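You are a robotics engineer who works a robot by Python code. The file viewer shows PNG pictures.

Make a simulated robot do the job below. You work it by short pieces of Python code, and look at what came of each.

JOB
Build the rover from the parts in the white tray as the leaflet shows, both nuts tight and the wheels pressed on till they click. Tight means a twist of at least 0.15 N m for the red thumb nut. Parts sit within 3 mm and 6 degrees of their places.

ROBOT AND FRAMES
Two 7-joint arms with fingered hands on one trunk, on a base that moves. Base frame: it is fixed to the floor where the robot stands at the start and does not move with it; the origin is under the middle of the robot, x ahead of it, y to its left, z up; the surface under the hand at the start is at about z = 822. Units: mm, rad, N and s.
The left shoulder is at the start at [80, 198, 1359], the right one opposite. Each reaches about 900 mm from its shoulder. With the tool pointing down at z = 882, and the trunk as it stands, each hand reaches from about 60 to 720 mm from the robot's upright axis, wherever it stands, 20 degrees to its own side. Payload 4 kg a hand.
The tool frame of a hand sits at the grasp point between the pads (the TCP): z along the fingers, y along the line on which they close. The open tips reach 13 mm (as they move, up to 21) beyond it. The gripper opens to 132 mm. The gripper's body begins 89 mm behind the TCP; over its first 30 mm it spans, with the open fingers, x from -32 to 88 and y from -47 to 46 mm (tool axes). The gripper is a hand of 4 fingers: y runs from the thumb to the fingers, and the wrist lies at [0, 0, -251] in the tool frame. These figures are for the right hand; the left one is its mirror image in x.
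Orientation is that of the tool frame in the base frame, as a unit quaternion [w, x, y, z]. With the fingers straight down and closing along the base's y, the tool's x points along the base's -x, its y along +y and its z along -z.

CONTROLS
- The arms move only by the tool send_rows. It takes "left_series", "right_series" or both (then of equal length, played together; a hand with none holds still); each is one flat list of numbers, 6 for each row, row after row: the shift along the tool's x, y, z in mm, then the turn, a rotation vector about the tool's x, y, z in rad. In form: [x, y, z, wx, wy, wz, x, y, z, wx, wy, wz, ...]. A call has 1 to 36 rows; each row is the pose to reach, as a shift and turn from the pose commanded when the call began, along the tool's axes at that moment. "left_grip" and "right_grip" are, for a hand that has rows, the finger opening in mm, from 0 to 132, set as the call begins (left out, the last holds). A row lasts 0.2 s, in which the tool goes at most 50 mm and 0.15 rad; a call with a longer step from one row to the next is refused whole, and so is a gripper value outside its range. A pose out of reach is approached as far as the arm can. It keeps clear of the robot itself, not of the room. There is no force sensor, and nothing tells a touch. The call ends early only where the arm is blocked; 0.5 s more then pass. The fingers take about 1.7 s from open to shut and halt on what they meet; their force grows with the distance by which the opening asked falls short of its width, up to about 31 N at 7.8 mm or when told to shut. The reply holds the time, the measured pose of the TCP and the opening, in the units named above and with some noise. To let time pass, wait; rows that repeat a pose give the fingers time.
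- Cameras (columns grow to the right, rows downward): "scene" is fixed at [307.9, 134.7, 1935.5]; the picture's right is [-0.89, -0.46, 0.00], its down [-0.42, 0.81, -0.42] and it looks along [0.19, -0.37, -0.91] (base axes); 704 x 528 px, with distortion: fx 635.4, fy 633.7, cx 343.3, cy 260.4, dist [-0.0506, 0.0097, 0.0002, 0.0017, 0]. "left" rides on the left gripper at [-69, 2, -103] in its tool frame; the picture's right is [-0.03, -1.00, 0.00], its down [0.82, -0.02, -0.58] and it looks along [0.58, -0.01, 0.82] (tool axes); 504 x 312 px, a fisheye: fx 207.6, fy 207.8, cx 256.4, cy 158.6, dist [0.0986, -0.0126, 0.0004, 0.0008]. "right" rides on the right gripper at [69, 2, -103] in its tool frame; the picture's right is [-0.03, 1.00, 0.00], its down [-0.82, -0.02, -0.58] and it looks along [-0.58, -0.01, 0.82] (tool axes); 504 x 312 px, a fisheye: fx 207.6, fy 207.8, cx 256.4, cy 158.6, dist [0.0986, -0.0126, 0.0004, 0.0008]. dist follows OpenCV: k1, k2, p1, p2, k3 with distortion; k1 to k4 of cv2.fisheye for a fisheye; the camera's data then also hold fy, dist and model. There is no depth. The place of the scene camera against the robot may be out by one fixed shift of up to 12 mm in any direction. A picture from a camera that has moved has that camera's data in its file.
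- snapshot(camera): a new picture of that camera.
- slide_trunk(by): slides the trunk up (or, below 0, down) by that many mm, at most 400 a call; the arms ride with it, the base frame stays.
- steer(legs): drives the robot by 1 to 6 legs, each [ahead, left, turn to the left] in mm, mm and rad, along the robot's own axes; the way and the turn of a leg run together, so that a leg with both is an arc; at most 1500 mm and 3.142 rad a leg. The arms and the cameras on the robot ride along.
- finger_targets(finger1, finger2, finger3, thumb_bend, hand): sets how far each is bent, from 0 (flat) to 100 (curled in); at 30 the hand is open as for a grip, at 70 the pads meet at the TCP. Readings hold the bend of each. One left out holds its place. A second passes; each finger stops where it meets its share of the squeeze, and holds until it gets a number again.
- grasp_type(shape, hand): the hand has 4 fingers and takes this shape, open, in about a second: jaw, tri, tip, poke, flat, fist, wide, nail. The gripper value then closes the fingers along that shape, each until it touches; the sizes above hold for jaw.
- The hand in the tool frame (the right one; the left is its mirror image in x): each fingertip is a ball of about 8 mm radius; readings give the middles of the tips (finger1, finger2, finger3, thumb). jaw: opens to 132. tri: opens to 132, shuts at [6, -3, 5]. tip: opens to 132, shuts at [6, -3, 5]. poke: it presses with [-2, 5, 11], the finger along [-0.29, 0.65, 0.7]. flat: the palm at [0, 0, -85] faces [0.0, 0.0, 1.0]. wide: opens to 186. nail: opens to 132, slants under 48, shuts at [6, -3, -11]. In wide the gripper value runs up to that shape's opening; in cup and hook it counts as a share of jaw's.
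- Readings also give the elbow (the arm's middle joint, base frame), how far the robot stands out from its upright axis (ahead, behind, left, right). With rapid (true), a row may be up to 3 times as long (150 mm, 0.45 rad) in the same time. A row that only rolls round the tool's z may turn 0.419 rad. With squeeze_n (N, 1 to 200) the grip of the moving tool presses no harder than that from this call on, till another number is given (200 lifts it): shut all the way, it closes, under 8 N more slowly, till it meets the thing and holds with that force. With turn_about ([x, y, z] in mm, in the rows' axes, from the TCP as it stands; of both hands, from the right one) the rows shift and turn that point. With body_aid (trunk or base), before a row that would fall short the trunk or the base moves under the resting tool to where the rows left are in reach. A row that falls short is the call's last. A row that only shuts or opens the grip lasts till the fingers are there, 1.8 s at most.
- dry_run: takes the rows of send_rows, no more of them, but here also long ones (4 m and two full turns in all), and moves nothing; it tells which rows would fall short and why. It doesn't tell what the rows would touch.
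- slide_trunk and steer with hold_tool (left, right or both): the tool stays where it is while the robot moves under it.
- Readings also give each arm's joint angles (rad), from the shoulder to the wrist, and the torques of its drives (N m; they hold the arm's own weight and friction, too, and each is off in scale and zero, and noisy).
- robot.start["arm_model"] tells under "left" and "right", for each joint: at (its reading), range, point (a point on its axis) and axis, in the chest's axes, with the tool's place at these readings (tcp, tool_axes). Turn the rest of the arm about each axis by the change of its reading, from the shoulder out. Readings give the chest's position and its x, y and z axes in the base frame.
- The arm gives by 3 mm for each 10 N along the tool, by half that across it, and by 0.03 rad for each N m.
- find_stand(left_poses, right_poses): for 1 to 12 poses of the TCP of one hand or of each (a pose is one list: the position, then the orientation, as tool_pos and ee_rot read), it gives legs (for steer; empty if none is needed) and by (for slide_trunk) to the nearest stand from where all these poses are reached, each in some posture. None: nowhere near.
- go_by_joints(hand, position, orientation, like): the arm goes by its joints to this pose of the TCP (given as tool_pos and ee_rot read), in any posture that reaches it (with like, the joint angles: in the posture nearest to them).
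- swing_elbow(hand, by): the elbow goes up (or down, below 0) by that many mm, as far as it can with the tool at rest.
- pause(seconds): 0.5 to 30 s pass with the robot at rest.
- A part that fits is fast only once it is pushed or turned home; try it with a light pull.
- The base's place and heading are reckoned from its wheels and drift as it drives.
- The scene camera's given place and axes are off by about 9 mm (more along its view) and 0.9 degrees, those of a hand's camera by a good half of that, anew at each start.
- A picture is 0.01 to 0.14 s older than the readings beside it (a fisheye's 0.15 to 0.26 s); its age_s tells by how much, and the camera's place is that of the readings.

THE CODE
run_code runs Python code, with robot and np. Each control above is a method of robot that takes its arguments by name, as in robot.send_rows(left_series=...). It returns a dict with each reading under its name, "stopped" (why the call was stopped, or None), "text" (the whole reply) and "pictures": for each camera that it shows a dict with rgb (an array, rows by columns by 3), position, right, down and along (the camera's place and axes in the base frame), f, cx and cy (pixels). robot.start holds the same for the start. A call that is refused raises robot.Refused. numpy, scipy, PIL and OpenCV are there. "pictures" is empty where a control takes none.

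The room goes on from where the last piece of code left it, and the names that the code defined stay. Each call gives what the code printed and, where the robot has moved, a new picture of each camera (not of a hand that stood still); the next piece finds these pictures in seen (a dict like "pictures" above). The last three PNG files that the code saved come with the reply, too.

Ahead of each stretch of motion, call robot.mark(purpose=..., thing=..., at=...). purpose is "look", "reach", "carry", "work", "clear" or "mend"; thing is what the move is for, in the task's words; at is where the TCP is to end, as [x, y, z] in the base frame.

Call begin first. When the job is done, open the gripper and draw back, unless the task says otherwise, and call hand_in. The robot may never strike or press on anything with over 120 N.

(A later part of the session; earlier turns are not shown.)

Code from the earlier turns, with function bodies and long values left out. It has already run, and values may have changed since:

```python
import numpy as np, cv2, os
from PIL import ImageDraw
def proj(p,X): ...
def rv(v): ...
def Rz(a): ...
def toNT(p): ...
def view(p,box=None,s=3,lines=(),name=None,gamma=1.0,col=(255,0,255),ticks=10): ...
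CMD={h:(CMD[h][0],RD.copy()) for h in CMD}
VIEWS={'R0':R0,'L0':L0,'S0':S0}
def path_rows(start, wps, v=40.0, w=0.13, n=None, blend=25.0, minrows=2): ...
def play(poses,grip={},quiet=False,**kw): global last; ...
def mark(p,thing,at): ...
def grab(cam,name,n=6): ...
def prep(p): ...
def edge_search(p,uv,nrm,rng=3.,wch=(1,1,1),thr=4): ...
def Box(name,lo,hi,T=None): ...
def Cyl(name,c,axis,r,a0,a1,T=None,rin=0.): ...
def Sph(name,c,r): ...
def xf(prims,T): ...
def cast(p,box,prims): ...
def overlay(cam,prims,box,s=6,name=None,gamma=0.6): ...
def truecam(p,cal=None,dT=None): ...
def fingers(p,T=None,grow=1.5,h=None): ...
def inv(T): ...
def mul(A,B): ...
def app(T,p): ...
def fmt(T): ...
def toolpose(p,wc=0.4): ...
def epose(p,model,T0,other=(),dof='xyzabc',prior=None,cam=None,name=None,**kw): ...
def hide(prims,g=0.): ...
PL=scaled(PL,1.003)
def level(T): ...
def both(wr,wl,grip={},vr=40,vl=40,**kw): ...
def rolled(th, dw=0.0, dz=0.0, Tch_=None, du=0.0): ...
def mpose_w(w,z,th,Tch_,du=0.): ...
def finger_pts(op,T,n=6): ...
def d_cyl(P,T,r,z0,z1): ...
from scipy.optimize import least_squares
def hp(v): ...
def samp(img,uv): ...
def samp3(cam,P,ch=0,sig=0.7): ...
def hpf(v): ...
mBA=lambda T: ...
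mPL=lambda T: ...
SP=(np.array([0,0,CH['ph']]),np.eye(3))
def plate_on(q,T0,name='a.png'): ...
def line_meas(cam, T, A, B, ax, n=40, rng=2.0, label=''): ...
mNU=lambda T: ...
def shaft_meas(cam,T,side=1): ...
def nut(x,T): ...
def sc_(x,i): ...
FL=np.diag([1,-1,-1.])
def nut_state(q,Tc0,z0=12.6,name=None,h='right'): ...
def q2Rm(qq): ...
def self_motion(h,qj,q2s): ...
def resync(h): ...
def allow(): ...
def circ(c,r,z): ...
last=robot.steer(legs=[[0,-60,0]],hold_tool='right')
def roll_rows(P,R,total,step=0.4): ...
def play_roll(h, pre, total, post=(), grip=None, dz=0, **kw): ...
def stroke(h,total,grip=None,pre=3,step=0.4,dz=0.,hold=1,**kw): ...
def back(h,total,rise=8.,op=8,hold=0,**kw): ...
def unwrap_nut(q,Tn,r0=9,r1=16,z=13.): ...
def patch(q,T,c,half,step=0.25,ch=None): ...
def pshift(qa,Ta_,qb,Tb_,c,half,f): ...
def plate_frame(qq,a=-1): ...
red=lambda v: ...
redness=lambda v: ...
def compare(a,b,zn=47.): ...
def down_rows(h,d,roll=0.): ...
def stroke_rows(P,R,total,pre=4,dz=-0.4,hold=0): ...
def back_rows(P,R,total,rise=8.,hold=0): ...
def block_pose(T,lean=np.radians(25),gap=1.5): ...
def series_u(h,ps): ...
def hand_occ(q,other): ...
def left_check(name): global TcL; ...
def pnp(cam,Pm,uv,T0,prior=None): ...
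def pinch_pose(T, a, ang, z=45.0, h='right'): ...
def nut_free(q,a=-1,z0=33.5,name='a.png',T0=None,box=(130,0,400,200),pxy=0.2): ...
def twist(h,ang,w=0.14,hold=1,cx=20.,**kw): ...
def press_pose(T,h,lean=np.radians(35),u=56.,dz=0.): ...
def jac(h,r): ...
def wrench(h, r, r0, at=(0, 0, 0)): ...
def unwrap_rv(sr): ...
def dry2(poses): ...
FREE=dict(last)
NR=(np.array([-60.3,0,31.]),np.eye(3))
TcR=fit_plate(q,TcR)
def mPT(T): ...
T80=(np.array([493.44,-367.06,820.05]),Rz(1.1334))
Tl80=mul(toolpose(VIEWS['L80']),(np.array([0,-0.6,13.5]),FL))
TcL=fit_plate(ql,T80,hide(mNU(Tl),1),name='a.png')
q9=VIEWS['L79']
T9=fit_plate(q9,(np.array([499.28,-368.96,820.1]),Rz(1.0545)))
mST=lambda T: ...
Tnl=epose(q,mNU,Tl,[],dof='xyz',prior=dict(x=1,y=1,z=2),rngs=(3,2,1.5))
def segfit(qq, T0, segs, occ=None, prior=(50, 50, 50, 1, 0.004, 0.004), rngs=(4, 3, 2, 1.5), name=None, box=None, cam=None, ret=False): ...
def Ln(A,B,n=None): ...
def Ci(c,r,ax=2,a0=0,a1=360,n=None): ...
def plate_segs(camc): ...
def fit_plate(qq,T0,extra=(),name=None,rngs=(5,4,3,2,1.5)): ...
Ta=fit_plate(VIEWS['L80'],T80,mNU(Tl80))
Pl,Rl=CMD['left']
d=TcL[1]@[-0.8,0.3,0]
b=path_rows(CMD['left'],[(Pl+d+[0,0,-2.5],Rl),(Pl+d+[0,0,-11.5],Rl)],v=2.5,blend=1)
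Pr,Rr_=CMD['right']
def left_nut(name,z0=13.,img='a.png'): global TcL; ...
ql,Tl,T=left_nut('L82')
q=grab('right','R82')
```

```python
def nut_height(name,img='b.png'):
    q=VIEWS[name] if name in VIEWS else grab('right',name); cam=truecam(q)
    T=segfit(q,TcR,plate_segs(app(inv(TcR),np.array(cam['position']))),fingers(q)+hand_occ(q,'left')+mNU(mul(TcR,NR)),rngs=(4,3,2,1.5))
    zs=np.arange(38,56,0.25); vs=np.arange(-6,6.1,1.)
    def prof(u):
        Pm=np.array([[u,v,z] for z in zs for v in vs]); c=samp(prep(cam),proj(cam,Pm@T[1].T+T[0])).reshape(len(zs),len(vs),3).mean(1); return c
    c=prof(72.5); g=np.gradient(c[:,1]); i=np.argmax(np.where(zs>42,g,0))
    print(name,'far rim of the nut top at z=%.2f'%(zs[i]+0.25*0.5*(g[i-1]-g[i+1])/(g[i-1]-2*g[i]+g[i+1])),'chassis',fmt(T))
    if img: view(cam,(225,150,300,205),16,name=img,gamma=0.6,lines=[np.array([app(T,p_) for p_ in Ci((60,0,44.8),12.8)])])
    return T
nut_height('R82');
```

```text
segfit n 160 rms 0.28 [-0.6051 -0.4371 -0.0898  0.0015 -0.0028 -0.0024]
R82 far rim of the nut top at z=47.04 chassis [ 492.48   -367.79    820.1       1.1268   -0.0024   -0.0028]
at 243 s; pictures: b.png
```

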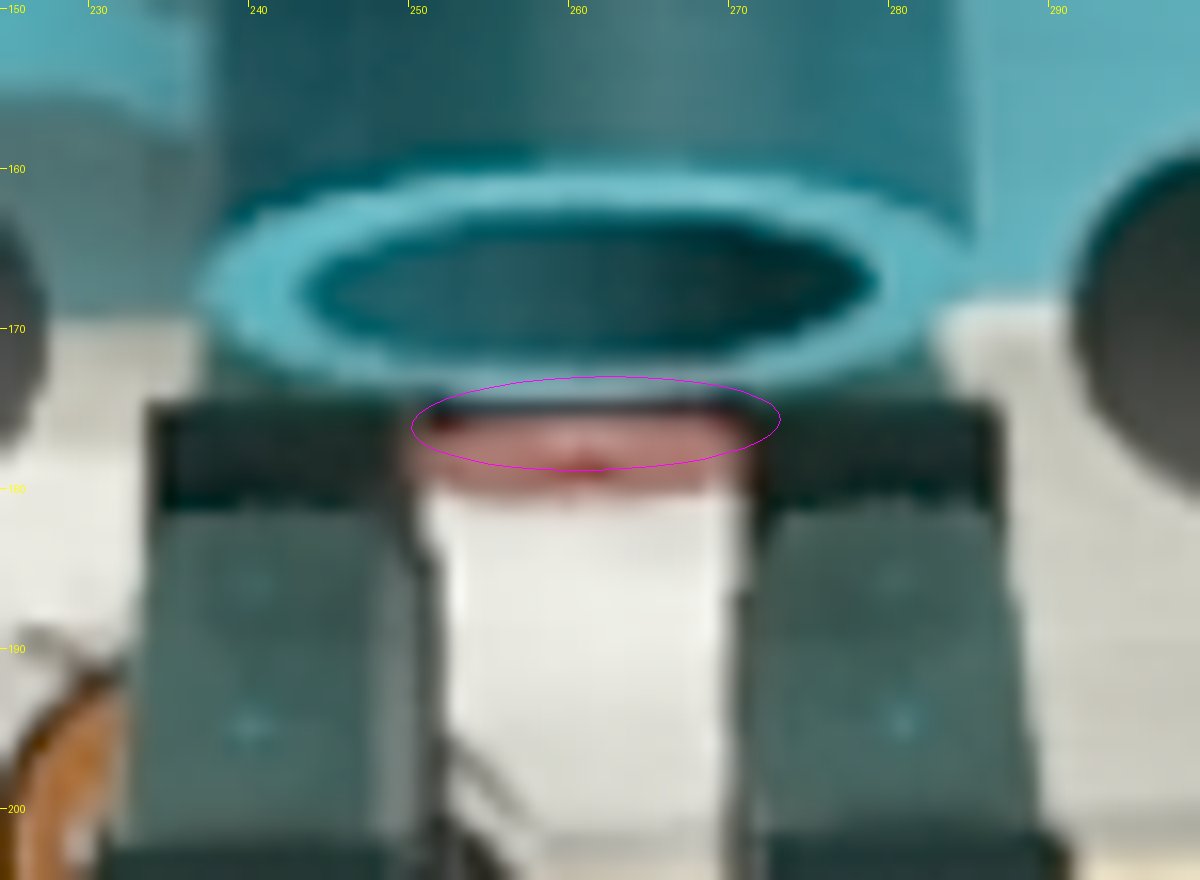

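```python
P,R=CMD['left']
ps=[(P+[0,0,-0.25*i],R@rv([0,0,0.14*i])) for i in(1,2,3)]; P,R=ps[-1]
ps+=[(P,R@rv([0,0,x])) for x in roll_rows(0,0,2.2-0.42)]
play({'left':ps}); print(allow(),last['left_fingertips'],wrench('left',last,FREE))
play({'left':back_rows(*CMD['left'],5.5,hold=1)},{'left':8}); print(allow())
nut_height('R83')
ql=grab('left','L83'); Tt=toolpose(ql)
Tl=epose(ql,mNU,mul(Tt,(np.array([0,0.,21.5]),FL)),fingers(ql,grow=0.),dof='xy',rngs=(5,4,3,2,1.5),name='a.png'); print('nut in tool',mul(inv(Tt),Tl)[0],toNT(Tl[0]))
T=fit_plate(ql,TcL,mNU(Tl),name='c.png'); print(mul(inv(T),Tl)[0],mul(inv(T),Tt)[0])
```

```text
left NT [ 592.6 -126.7  865.7] err [-1.3 -0.6 -0.6] rot [ 0.002  0.    -0.004] open 0.0 q [-0.6  -0.3   1.12  0.95  0.78 -2.21 -2.5 ]
t 245.5 stopped None chest z 1342.5
[('left', [0.524, -5.585])] [[-18.0, 0.4, 3.3], [17.9, 2.8, 4.5], [17.6, -2.6, 3.1], [-18.8, -4.7, 5.4]] [ 3.3  0.6 -2.3]
left NT [ 592.5 -126.8  873.1] err [-1.5 -0.7 -1.2] rot [-0.004  0.001  0.001] open 7.5 q [-0.59 -0.44  1.58  0.44  0.63 -1.94  2.86]
t 250.4 stopped None chest z 1341.7
[('left', [6.283, -0.175])]
segfit n 161 rms 0.30 [-0.7914 -0.4892 -0.0228  0.002  -0.0034 -0.0014]
R83 far rim of the nut top at z=46.79 chassis [ 492.45   -367.98    820.17      1.1273   -0.0014   -0.0034]
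edge rms [(52, 0.35)] x=1.905±0.15  y=-0.6211±0.12
nut in tool [ 1.90466281  0.6210611  21.5       ] [ 591.30773796 -126.04322013  852.26941163]
segfit n 123 rms 0.49 [ 0.1939  1.6471  0.3807  0.0004 -0.0015  0.0019]
left sees [ 492.64   -367.      819.44      1.1336    0.        0.    ] [ 585.9 -184.6  819.4]
[58.7716659   0.6169412  32.83091613] [58.55320943 -1.33606199 54.33443939]
at 250 s; pictures: scene, left, b.png, a.png, c.png
```

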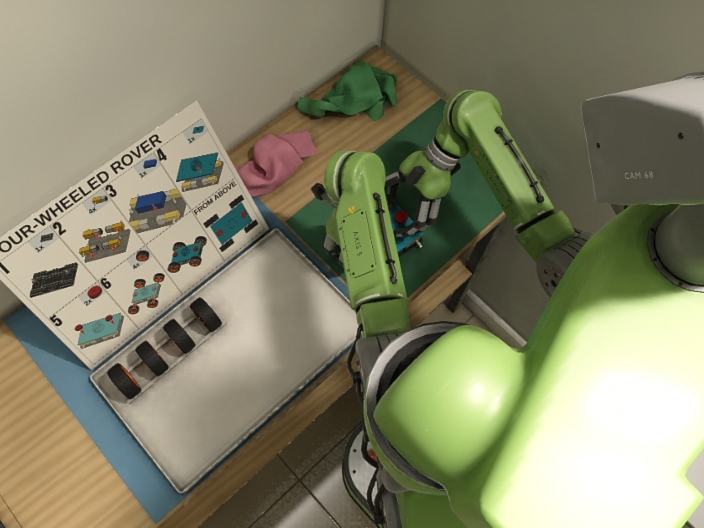

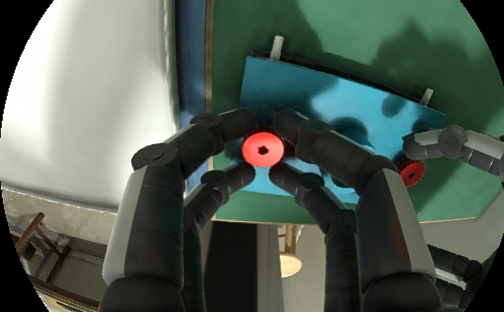

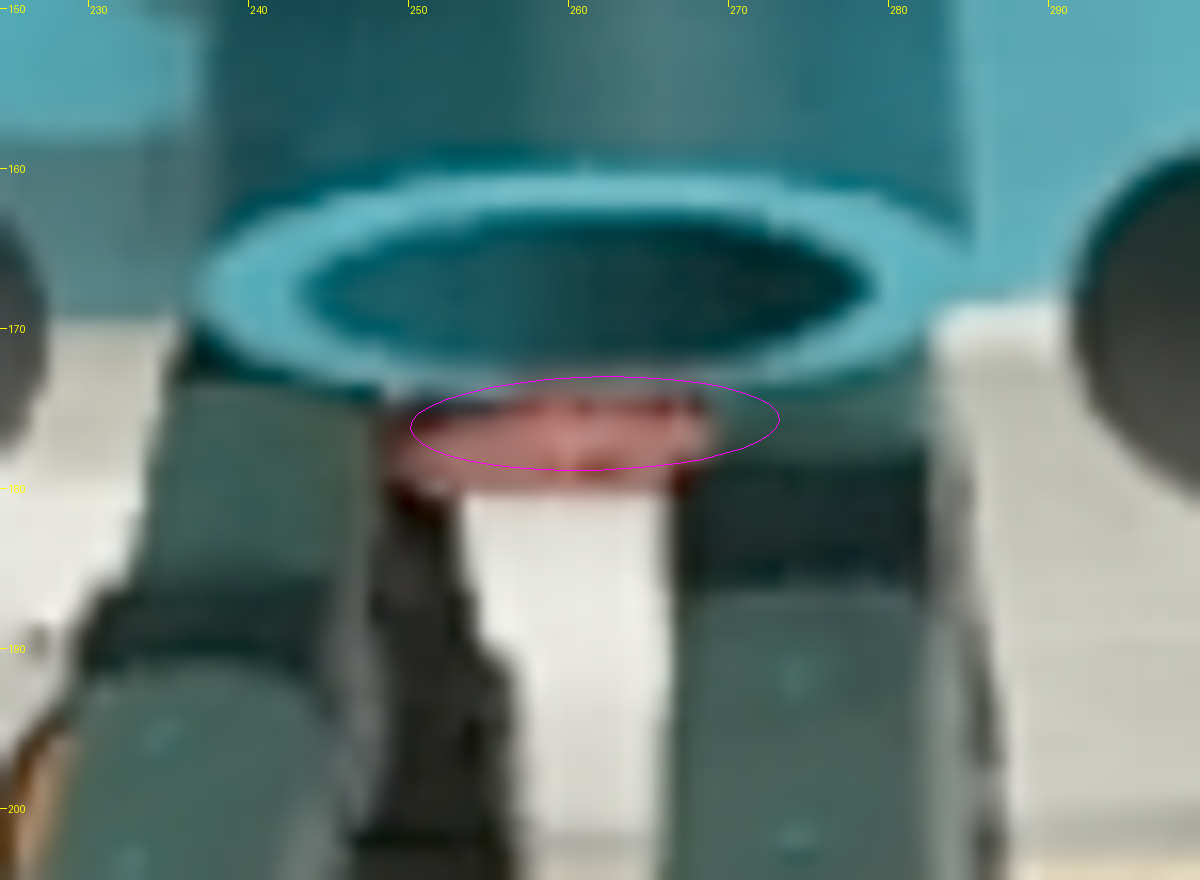

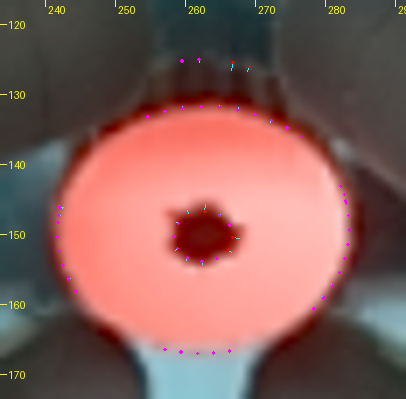

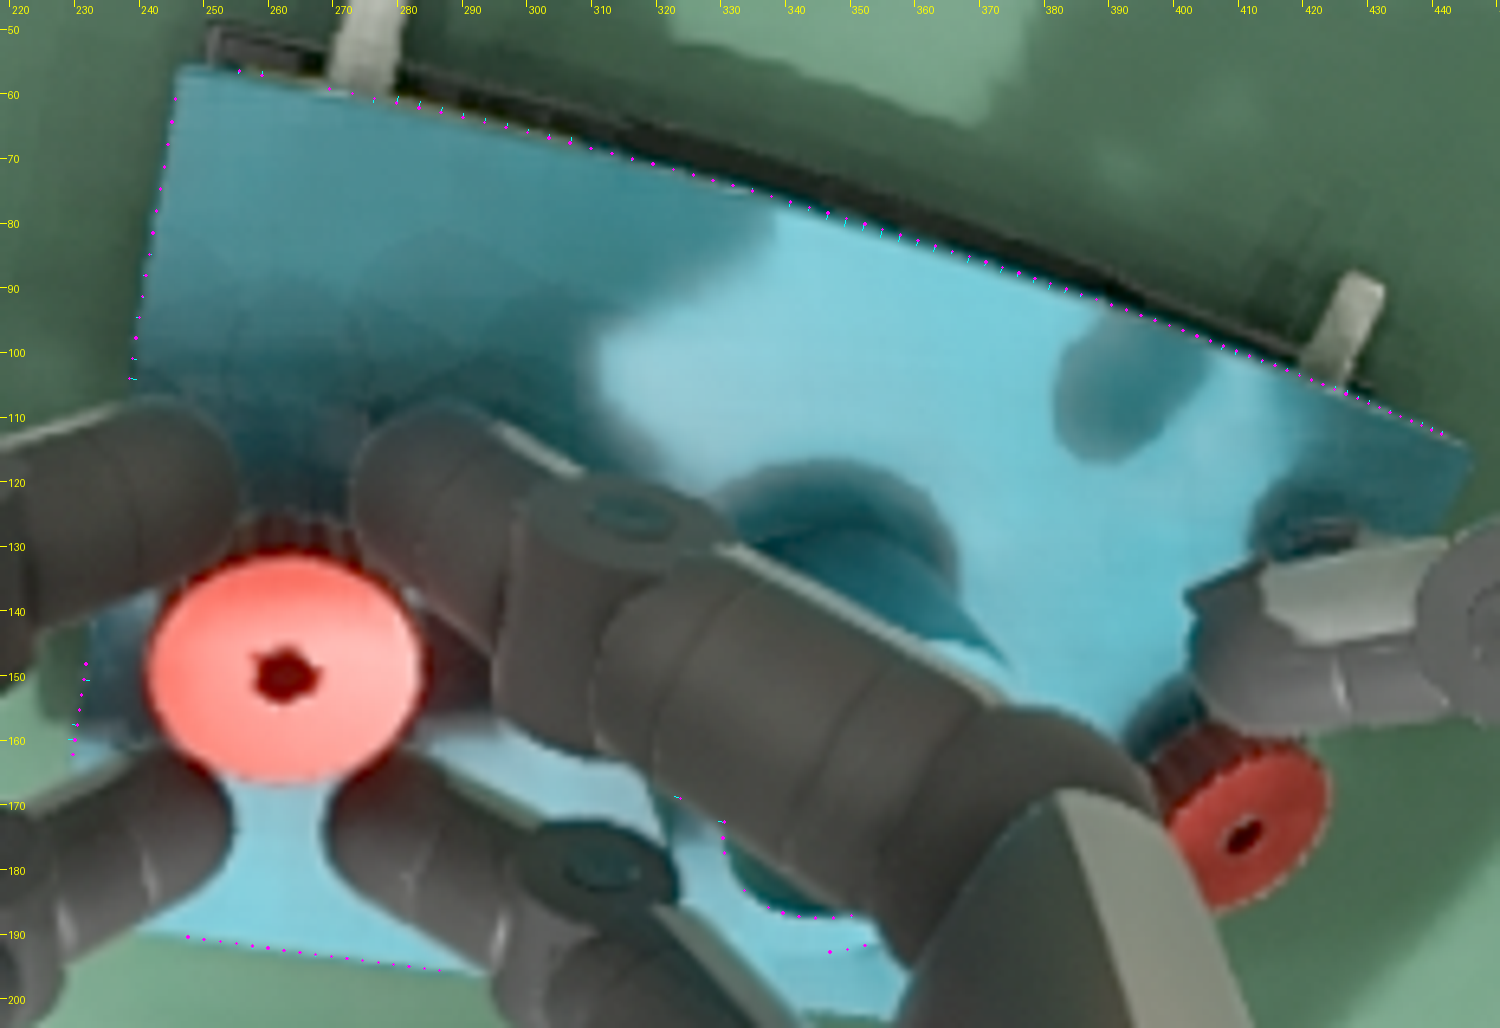

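```python
import inspect
print(CMD['left'][0], toNT(CMD['left'][0]))
```

```text
[ 519.4431649  -314.41558814  874.35      ] [ 593.95065077 -126.09912006  874.35      ]
at 250 s; pictures: none, as the robot has not moved
```

```python
mark('work','left thumb nut',CMD['left'][0]+[0,0,-8])
play({'left':down_rows('left',np.array([0,0,-7.7]))},quiet=True)
print(toNT(last['left_tool_pos']))
play({'left':stroke_rows(*CMD['left'],5.5)},{'left':0},quiet=True,squeeze_n=20)
print(last['stopped'],last['left_joint torques'],last['left_fingertips'],toNT(last['left_tool_pos']))
play({'left':back_rows(*CMD['left'],5.5,hold=1)},{'left':8})
nut_height('R84'); left_nut('L84');
```

```text
[ 592.92327504 -126.01682392  865.9       ]
None [-2.31, 9.83, 12.58, 7.57, 0.21, 0.48, 0.27] [[-18.0, 6.1, 5.2], [18.1, 4.2, 3.3], [17.4, -5.6, 4.9], [-19.0, -3.1, 3.5]] [ 593.26813893 -125.79083962  866.2       ]
left NT [ 593.3 -125.6  875.2] err [-0.7  0.5  1. ] rot [0.    0.002 0.003] open 8.4 q [-0.59 -0.44  1.68  0.32  0.6  -1.88  2.83]
t 261.5 stopped None chest z 1338.9
segfit n 173 rms 0.33 [-0.6773 -0.5849  0.0272  0.0006 -0.0032 -0.0039]
R84 far rim of the nut top at z=46.56 chassis [ 492.59   -367.92    820.22      1.1258   -0.0039   -0.0032]
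segfit n 119 rms 0.44 [-0.0572  1.1772  1.0369  0.0045 -0.002   0.0012]
left sees [ 492.94   -367.43    820.09      1.1376    0.        0.    ] [ 586.4 -184.9  820.1]
left nut in tool [ 0.    0.64 11.55] in chassis [60.19 -0.86 43.33] tool [59.58 -0.97 54.87]
at 262 s; pictures: scene, b.png, a.png
```

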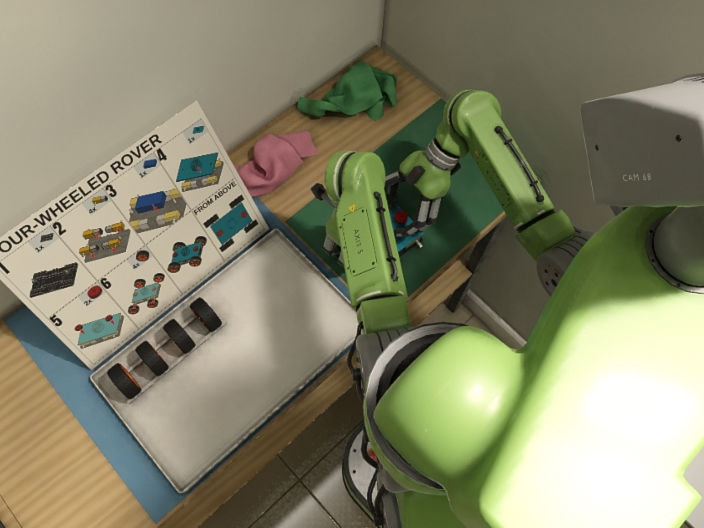

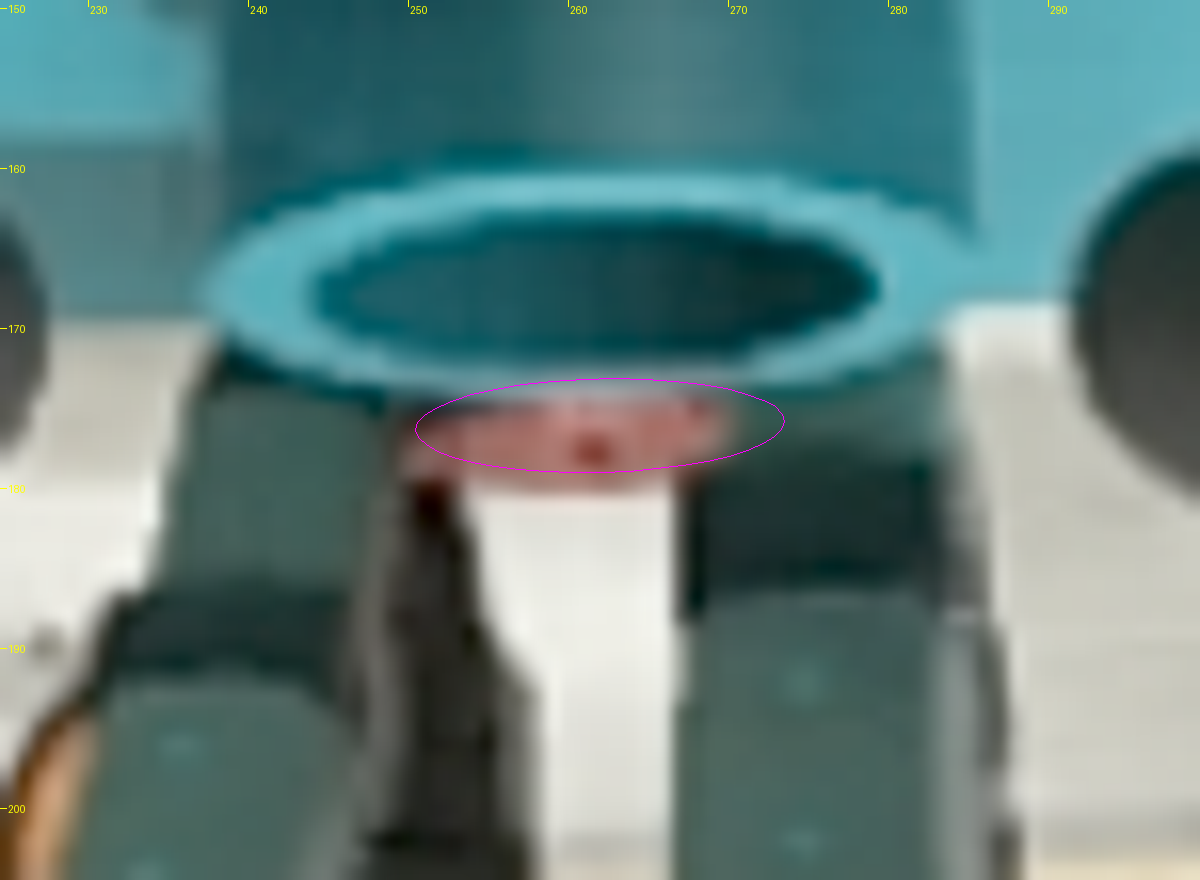

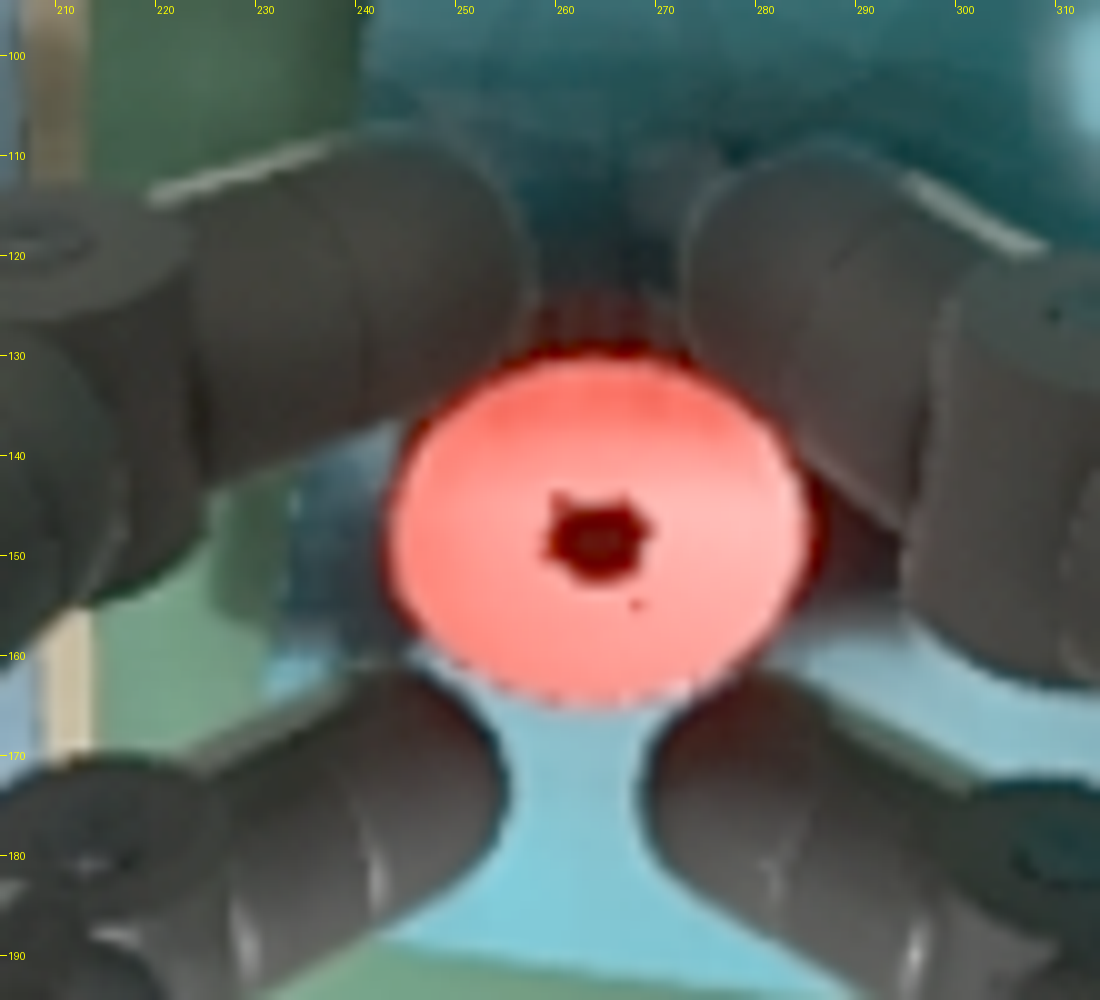

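```python
print([k for k in VIEWS][-10:])
import cv2
from PIL import Image
ks=[k for k in VIEWS if k.startswith('R')][-4:]
ims=[]
for k in ks:
    im=VIEWS[k]['rgb'][160:192,235:290]
    ims.append(cv2.resize(im,None,fx=10,fy=10,interpolation=cv2.INTER_CUBIC))
    g=VIEWS[k]['rgb'].astype(float)
    print(k, 'green col profile', g[170:184,255:259,1].mean(1).round(0))
Image.fromarray(np.vstack([np.hstack(ims[:2]),np.hstack(ims[2:])])).save('a.png')
print(ks)
```

```text
['R80', 'L80', 'R81', 'L81', 'L82', 'R82', 'R83', 'L83', 'R84', 'L84']
R81 green col profile [ 45.  46.  64. 104. 139. 181. 138. 112. 110.  90.  21.   4.   4.   4.]
R82 green col profile [ 45.  46.  71. 118. 118.  35.  52.  74.  74.  67.  74. 133. 195. 212.]
R83 green col profile [ 39.  39.  46.  63.  67.  31.  54.  68.  68.  66.  81. 166. 192. 201.]
R84 green col profile [ 43.  43.  60.  94. 101.  53.  57.  64.  64.  72. 106. 191. 202. 204.]
['R81', 'R82', 'R83', 'R84']
at 262 s; pictures: a.png
```

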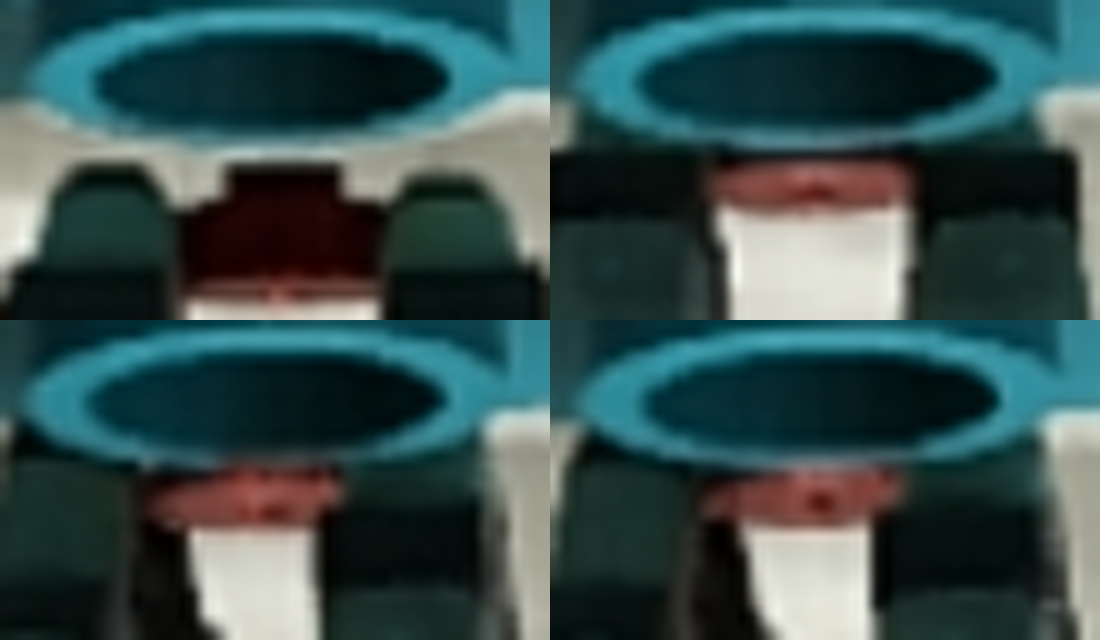

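```python
play({'left':down_rows('left',np.array([0,0,-7.8]))},quiet=True)
print(toNT(last['left_tool_pos']))
play({'left':stroke_rows(*CMD['left'],5.5)},{'left':0},quiet=True,squeeze_n=20)
print(last['stopped'],last['left_joint torques'],last['left_fingertips'],toNT(last['left_tool_pos']))
play({'left':back_rows(*CMD['left'],5.5,hold=0)},{'left':8})
nut_height('R85'); left_nut('L85');
g=VIEWS['R85']['rgb'].astype(float); print(g[170:184,255:259,1].mean(1).round(0))
```

```text
[ 592.36087158 -126.53034348  867.1       ]
None [-2.4, 9.44, 12.28, 7.08, 0.14, 0.4, 0.29] [[-19.1, 6.0, 5.2], [17.3, 4.8, 5.3], [17.9, -5.2, 5.0], [-19.2, -3.9, 4.4]] [ 592.99327073 -126.52189877  865.8       ]
left NT [ 593.1 -126.2  872.9] err [-0.9 -0.1 -1.2] rot [-0.006  0.003  0.001] open 8.1 q [-0.59 -0.45  1.68  0.33  0.61 -1.9   2.84]
t 272.0 stopped None chest z 1336.2
segfit n 161 rms 0.30 [-0.5349 -1.0896  0.6571  0.0024 -0.0041 -0.0038]
R85 far rim of the nut top at z=45.42 chassis [ 493.1    -368.01    820.85      1.1277   -0.0038   -0.0041]
segfit n 117 rms 0.44 [-0.4198 -1.003   0.5315  0.0472 -0.0034  0.0086]
left sees [ 494.8    -368.49    819.59      1.1803    0.        0.    ] [ 588.5 -185.3  819.6]
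left nut in tool [ 0.   -0.4  20.59] in chassis [59.05 -1.03 32.92] tool [59.56 -1.   53.5 ]
[ 43.  43.  58.  86.  94.  66.  59.  60.  61.  88. 159. 173. 184. 201.]
at 272 s; pictures: scene, b.png, a.png
```

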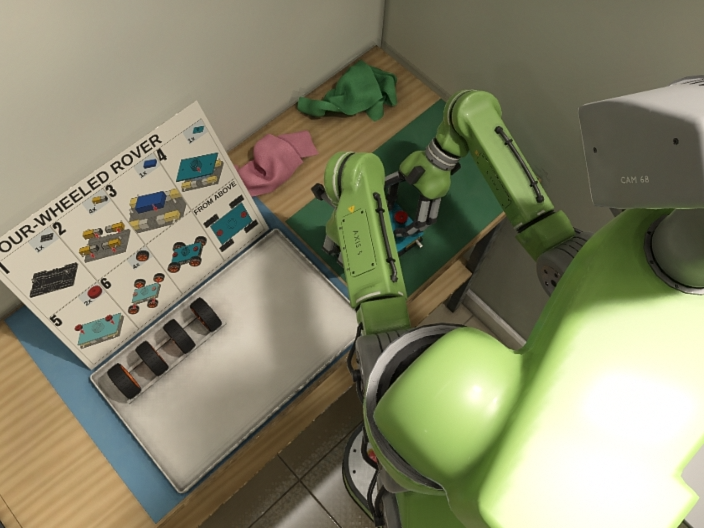

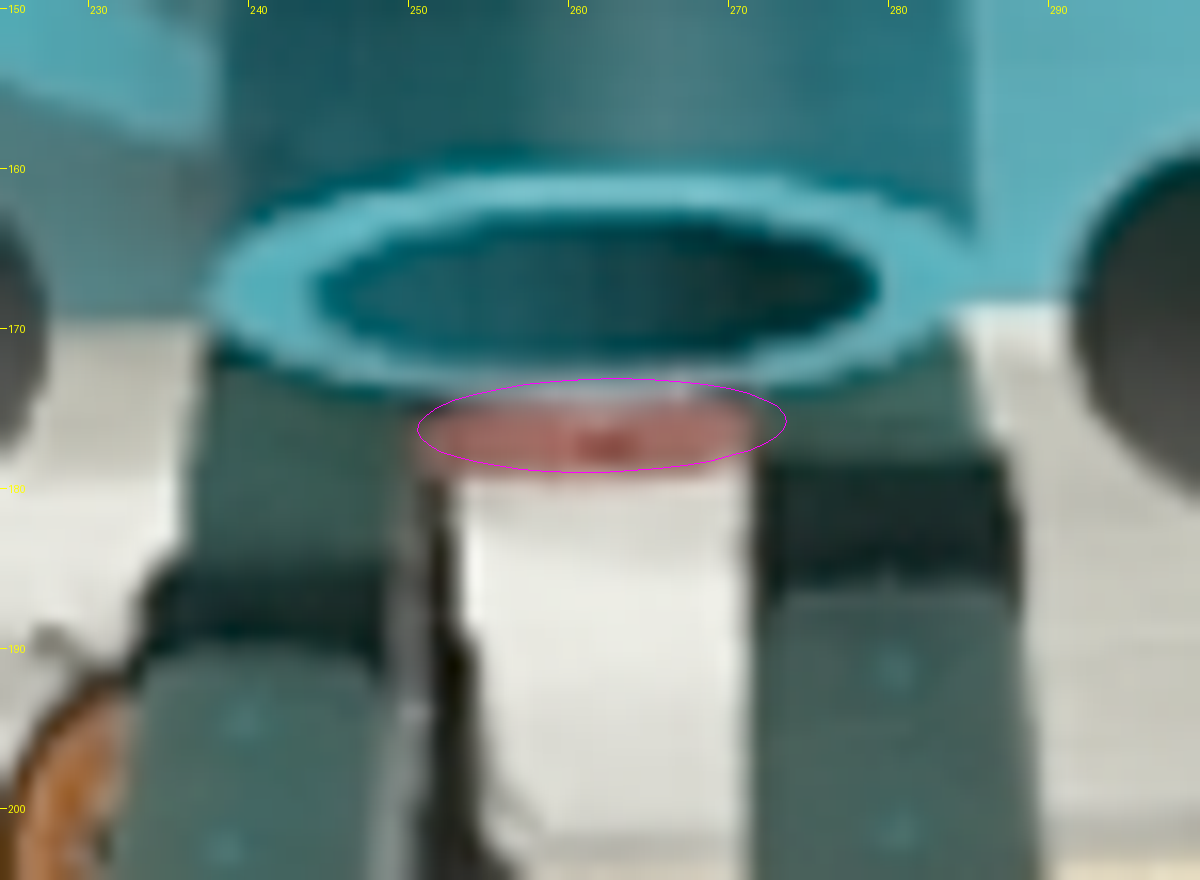

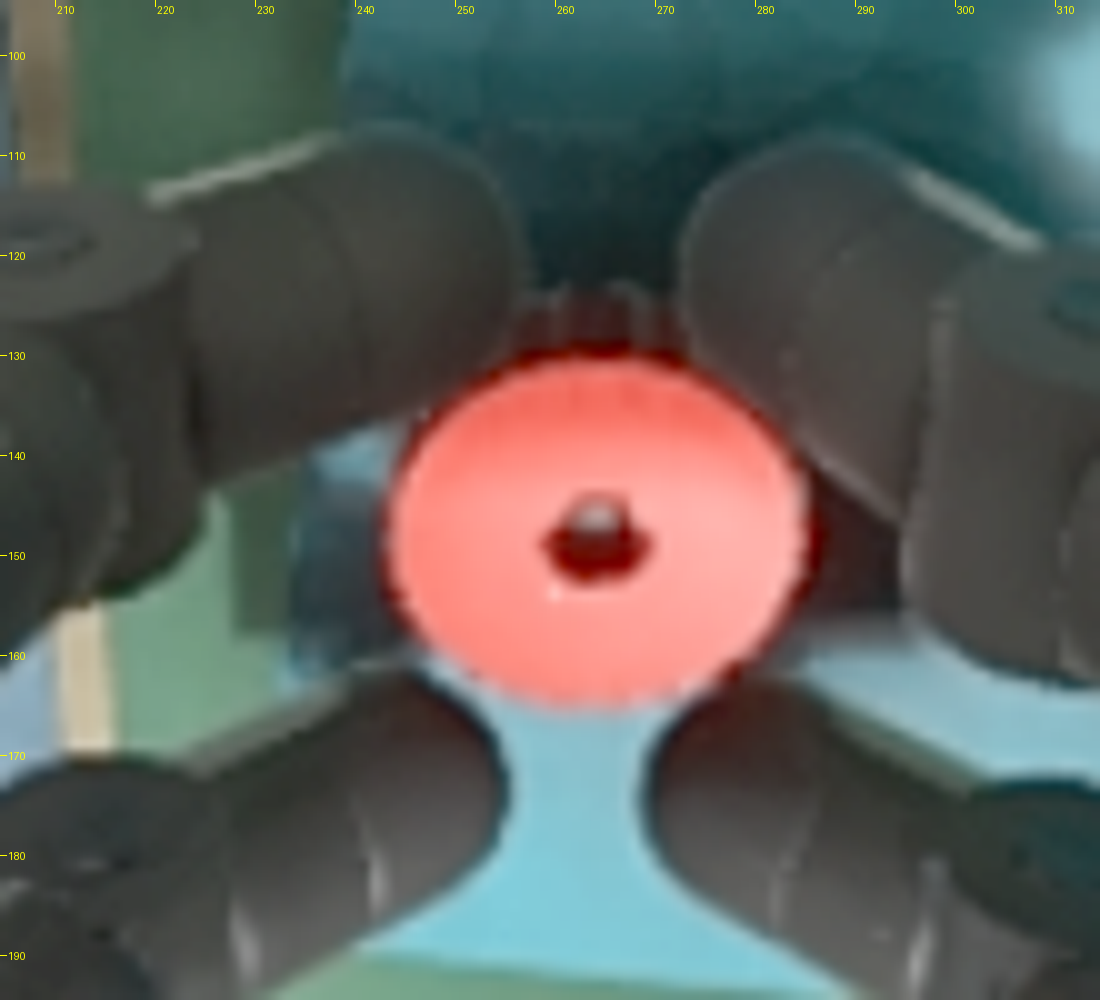

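```python
play({'left':down_rows('left',np.array([0,0,-7.8]))},quiet=True)
print(toNT(last['left_tool_pos']))
play({'left':stroke_rows(*CMD['left'],5.5,hold=1)},{'left':0},quiet=True,squeeze_n=20)
print(last['stopped'],last['left_joint torques'],last['left_fingertips'],toNT(last['left_tool_pos']))
nut_height('R86'); left_nut('L86',z0=5.);
g=VIEWS['R86']['rgb'].astype(float); print(g[170:184,255:259,1].mean(1).round(0))
```

```text
[ 592.95193935 -125.79506198  867.        ]
None [-1.77, 9.44, 11.92, 6.8, -0.03, 0.48, 0.36] [[-18.4, 4.2, 4.1], [17.9, 2.1, 2.9], [16.9, -3.9, 4.0], [-18.4, -2.8, 2.7]] [ 592.22932492 -126.15259294  864.8       ]
segfit n 123 rms 0.32 [-0.6785 -1.1831  0.5711  0.002  -0.0019 -0.0027]
Traceback (most recent call last):
  File "code157", line 5, in <module>
    nut_height('R86'); left_nut('L86',z0=5.);
    ~~~~~~~~~~^^^^^^^
  File "code151", line 8, in nut_height
    print(name,'far rim of the nut top at z=%.2f'%(zs[i]+0.25*0.5*(g[i-1]-g[i+1])/(g[i-1]-2*g[i]+g[i+1])),'chassis',fmt(T))
                                                                          ~^^^^^
IndexError: index 72 is out of bounds for axis 0 with size 72
at 277 s; pictures: scene, left
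```

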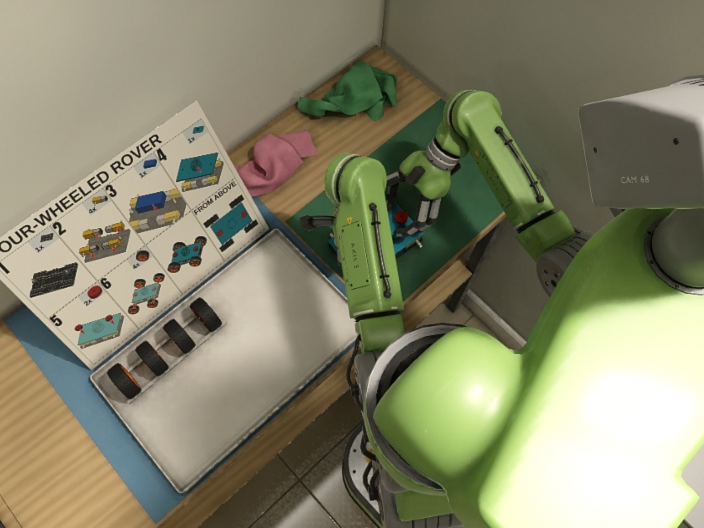

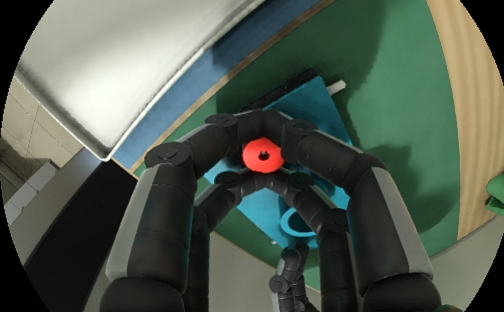

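```python
ql=grab('left','L86'); view(ql,(205,95,315,195),10,name='c.png',gamma=0.6)
play({'left':back_rows(*CMD['left'],5.5,hold=0)},{'left':8})
nut_height('R87'); left_nut('L87');
g=VIEWS['R87']['rgb'].astype(float); print(g[170:184,255:259,1].mean(1).round(0))
```

```text
left NT [ 592.  -126.3  873.6] err [-2.  -0.2 -0.3] rot [-0.002  0.002  0.003] open 8.1 q [-0.59 -0.44  1.68  0.32  0.61 -1.9   2.84]
t 282.1 stopped None chest z 1336.1
segfit n 163 rms 0.31 [-0.8675 -1.2058  0.5995  0.0023 -0.0018 -0.0025]
R87 far rim of the nut top at z=45.27 chassis [ 493.06   -368.36    820.79      1.1276   -0.0025   -0.0018]
segfit n 122 rms 0.44 [-0.6133  1.401   0.4765  0.0072 -0.0017  0.0053]
left sees [ 492.55   -367.75    819.53      1.1403    0.        0.    ] [ 586.1 -185.3  819.5]
left nut in tool [ 0.   -0.9  11.96] in chassis [58.44 -0.99 41.53] tool [59.34 -0.87 53.48]
[ 40.  41.  48.  68.  95.  56.  41.  38.  39.  80. 176. 178. 184. 193.]
at 282 s; pictures: scene, left, c.png, b.png, a.png
```

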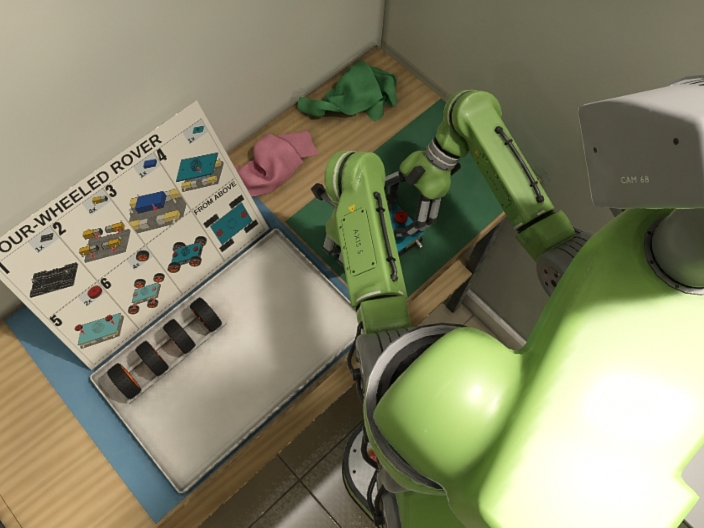

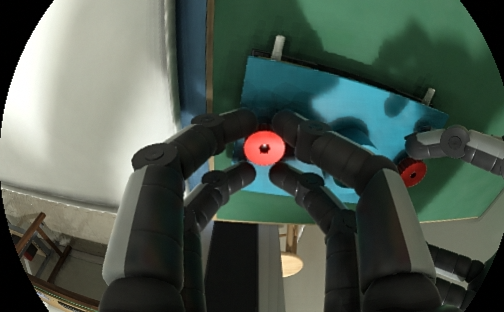

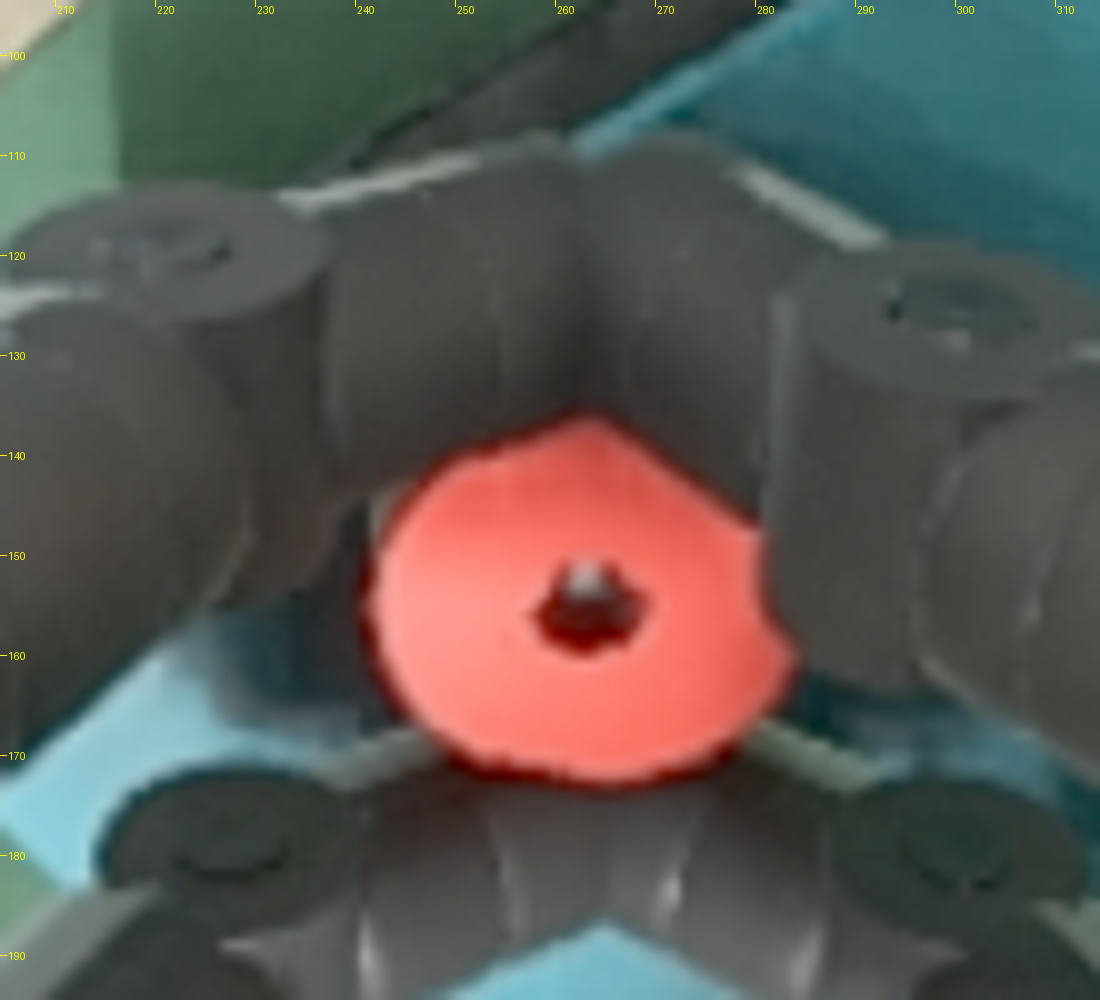

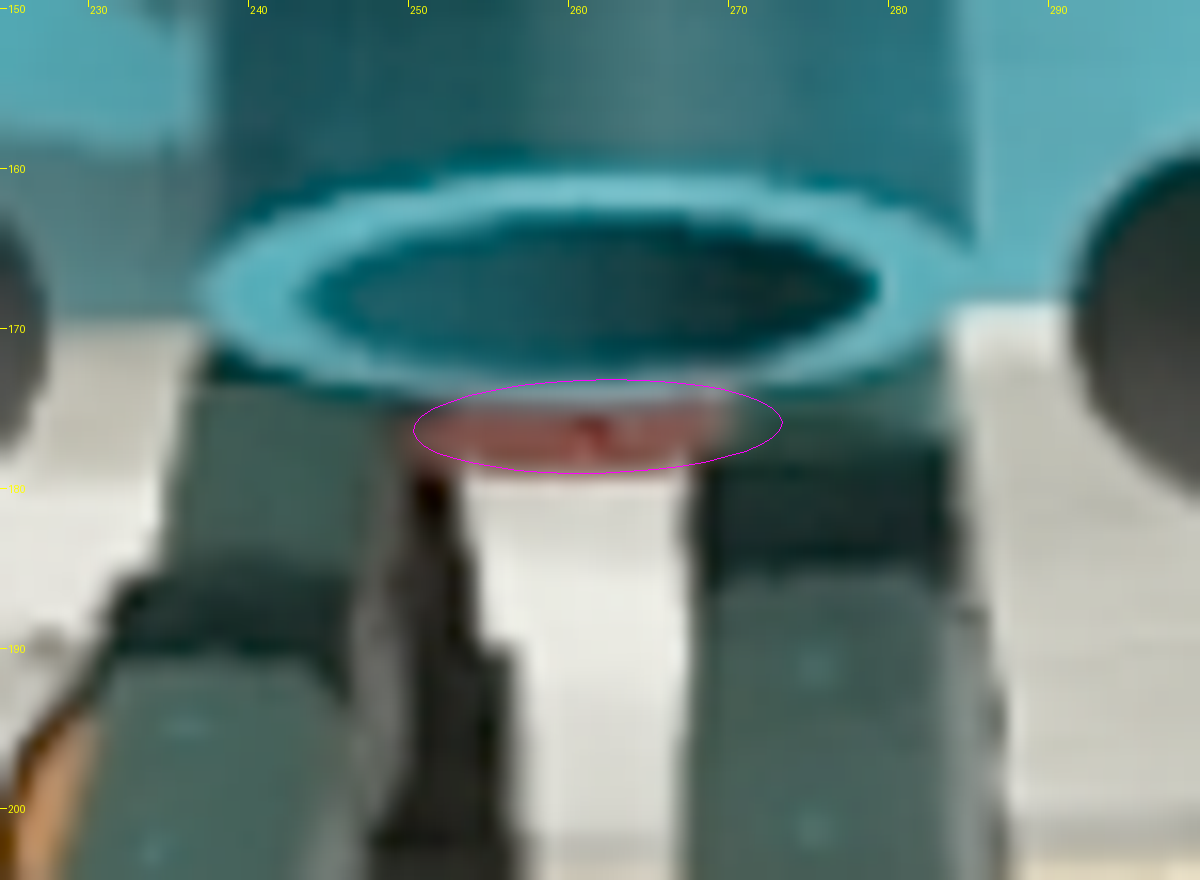

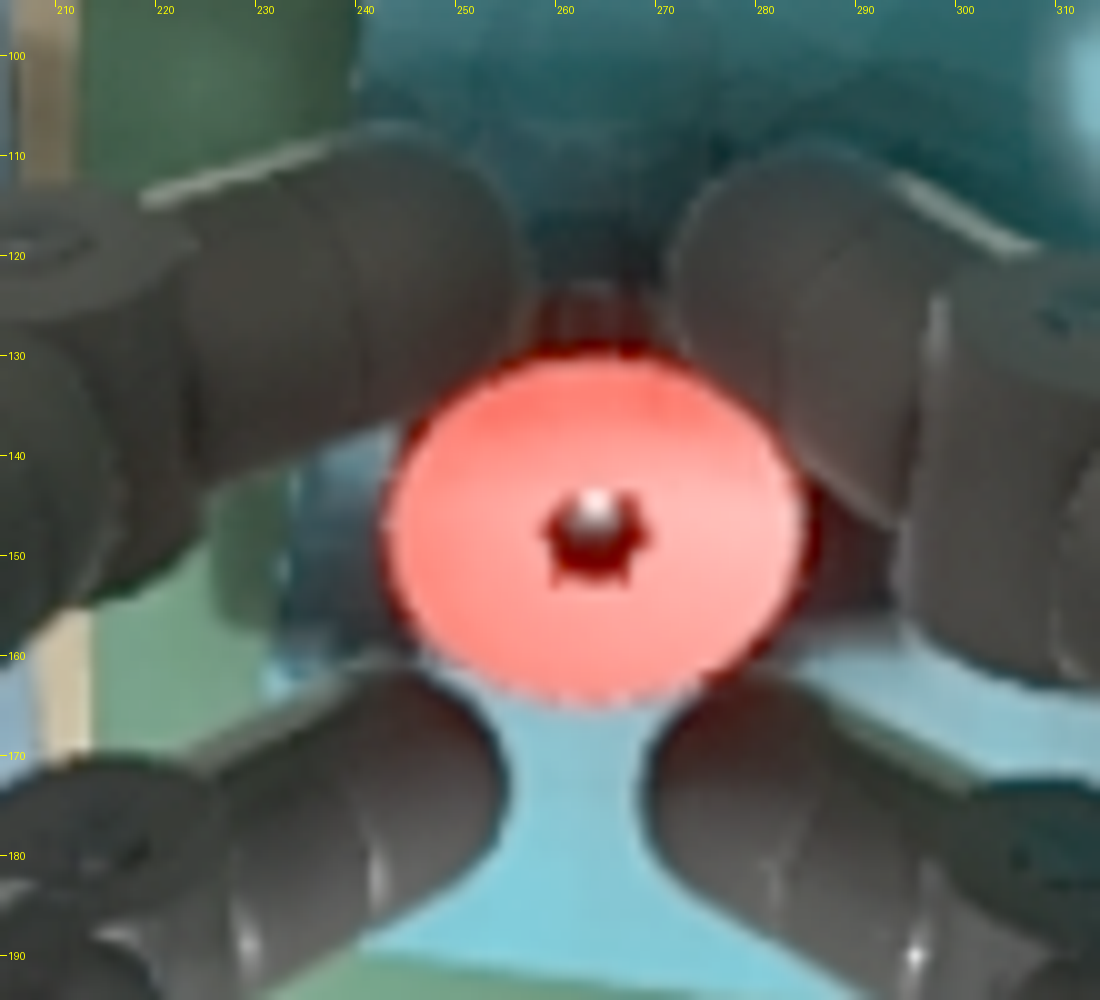

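```python
print(fmt(TcL),fmt(TcR))
print({k:v for k,v in last.items() if k not in('pictures','text')})
```

```text
[ 494.06   -367.93    819.06      1.1331    0.        0.    ] [ 492.35   -367.06    820.19      1.1253    0.        0.    ]
{'stopped': None, 'time': 282.1, 'left_tool_pos': [517.5, -314.0, 873.6], 'left_ee_rot': [-0.001, 0.138, 0.99, -0.001], 'left_opening': 8.1, 'left_shape': 'jaw', 'left_bend': [68.0, 68.0, 68.0, 67.0], 'left_fingertips': [[-18.2, 12.4, 5.7], [17.9, 11.5, 4.7], [18.5, -12.6, 5.1], [-18.1, -10.6, 4.9]], 'left_joint angles': [-0.593, -0.443, 1.681, 0.323, 0.611, -1.897, 2.838], 'left_joint torques': [-2.2, 8.74, 12.35, 7.57, 0.35, 0.36, 0.45], 'left_elbow': [337.1, -67.1, 1165.0], 'right_tool_pos': [475.4, -408.5, 877.0], 'right_ee_rot': [0.253, -0.507, 0.808, 0.161], 'right_opening': 44.6, 'right_shape': 'tip', 'right_bend': [57.0, 57.0, 57.0, 57.0], 'right_fingertips': [[18.4, 30.8, 4.8], [-18.4, 29.7, 4.2], [-17.9, -30.0, 4.6], [18.0, -29.7, 5.5]], 'right_joint angles': [0.244, -0.515, 0.899, 1.419, 1.489, -2.328, -2.257], 'right_joint torques': [0.29, 0.34, 3.54, 0.52, -1.8, -1.58, -0.13], 'right_elbow': [159.9, -372.3, 1046.5], "left joints allow a turn about the tool's z of": [6.283, -0.175], 'trunk travel left (down, up)': [-746.0, 94.0], 'robot x, y, heading': [136.2, -148.9, -0.345], 'stands out': [509.0, 275.0, 317.0, 336.0], 'chest position': [139.5, -147.5, 1336.1], 'chest axes': [[0.9421, -0.3354, 0.0001], [0.3354, 0.9421, -0.0001], [0.0, 0.0001, 1.0]]}
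at 282 s; pictures: none, as the robot has not moved
```

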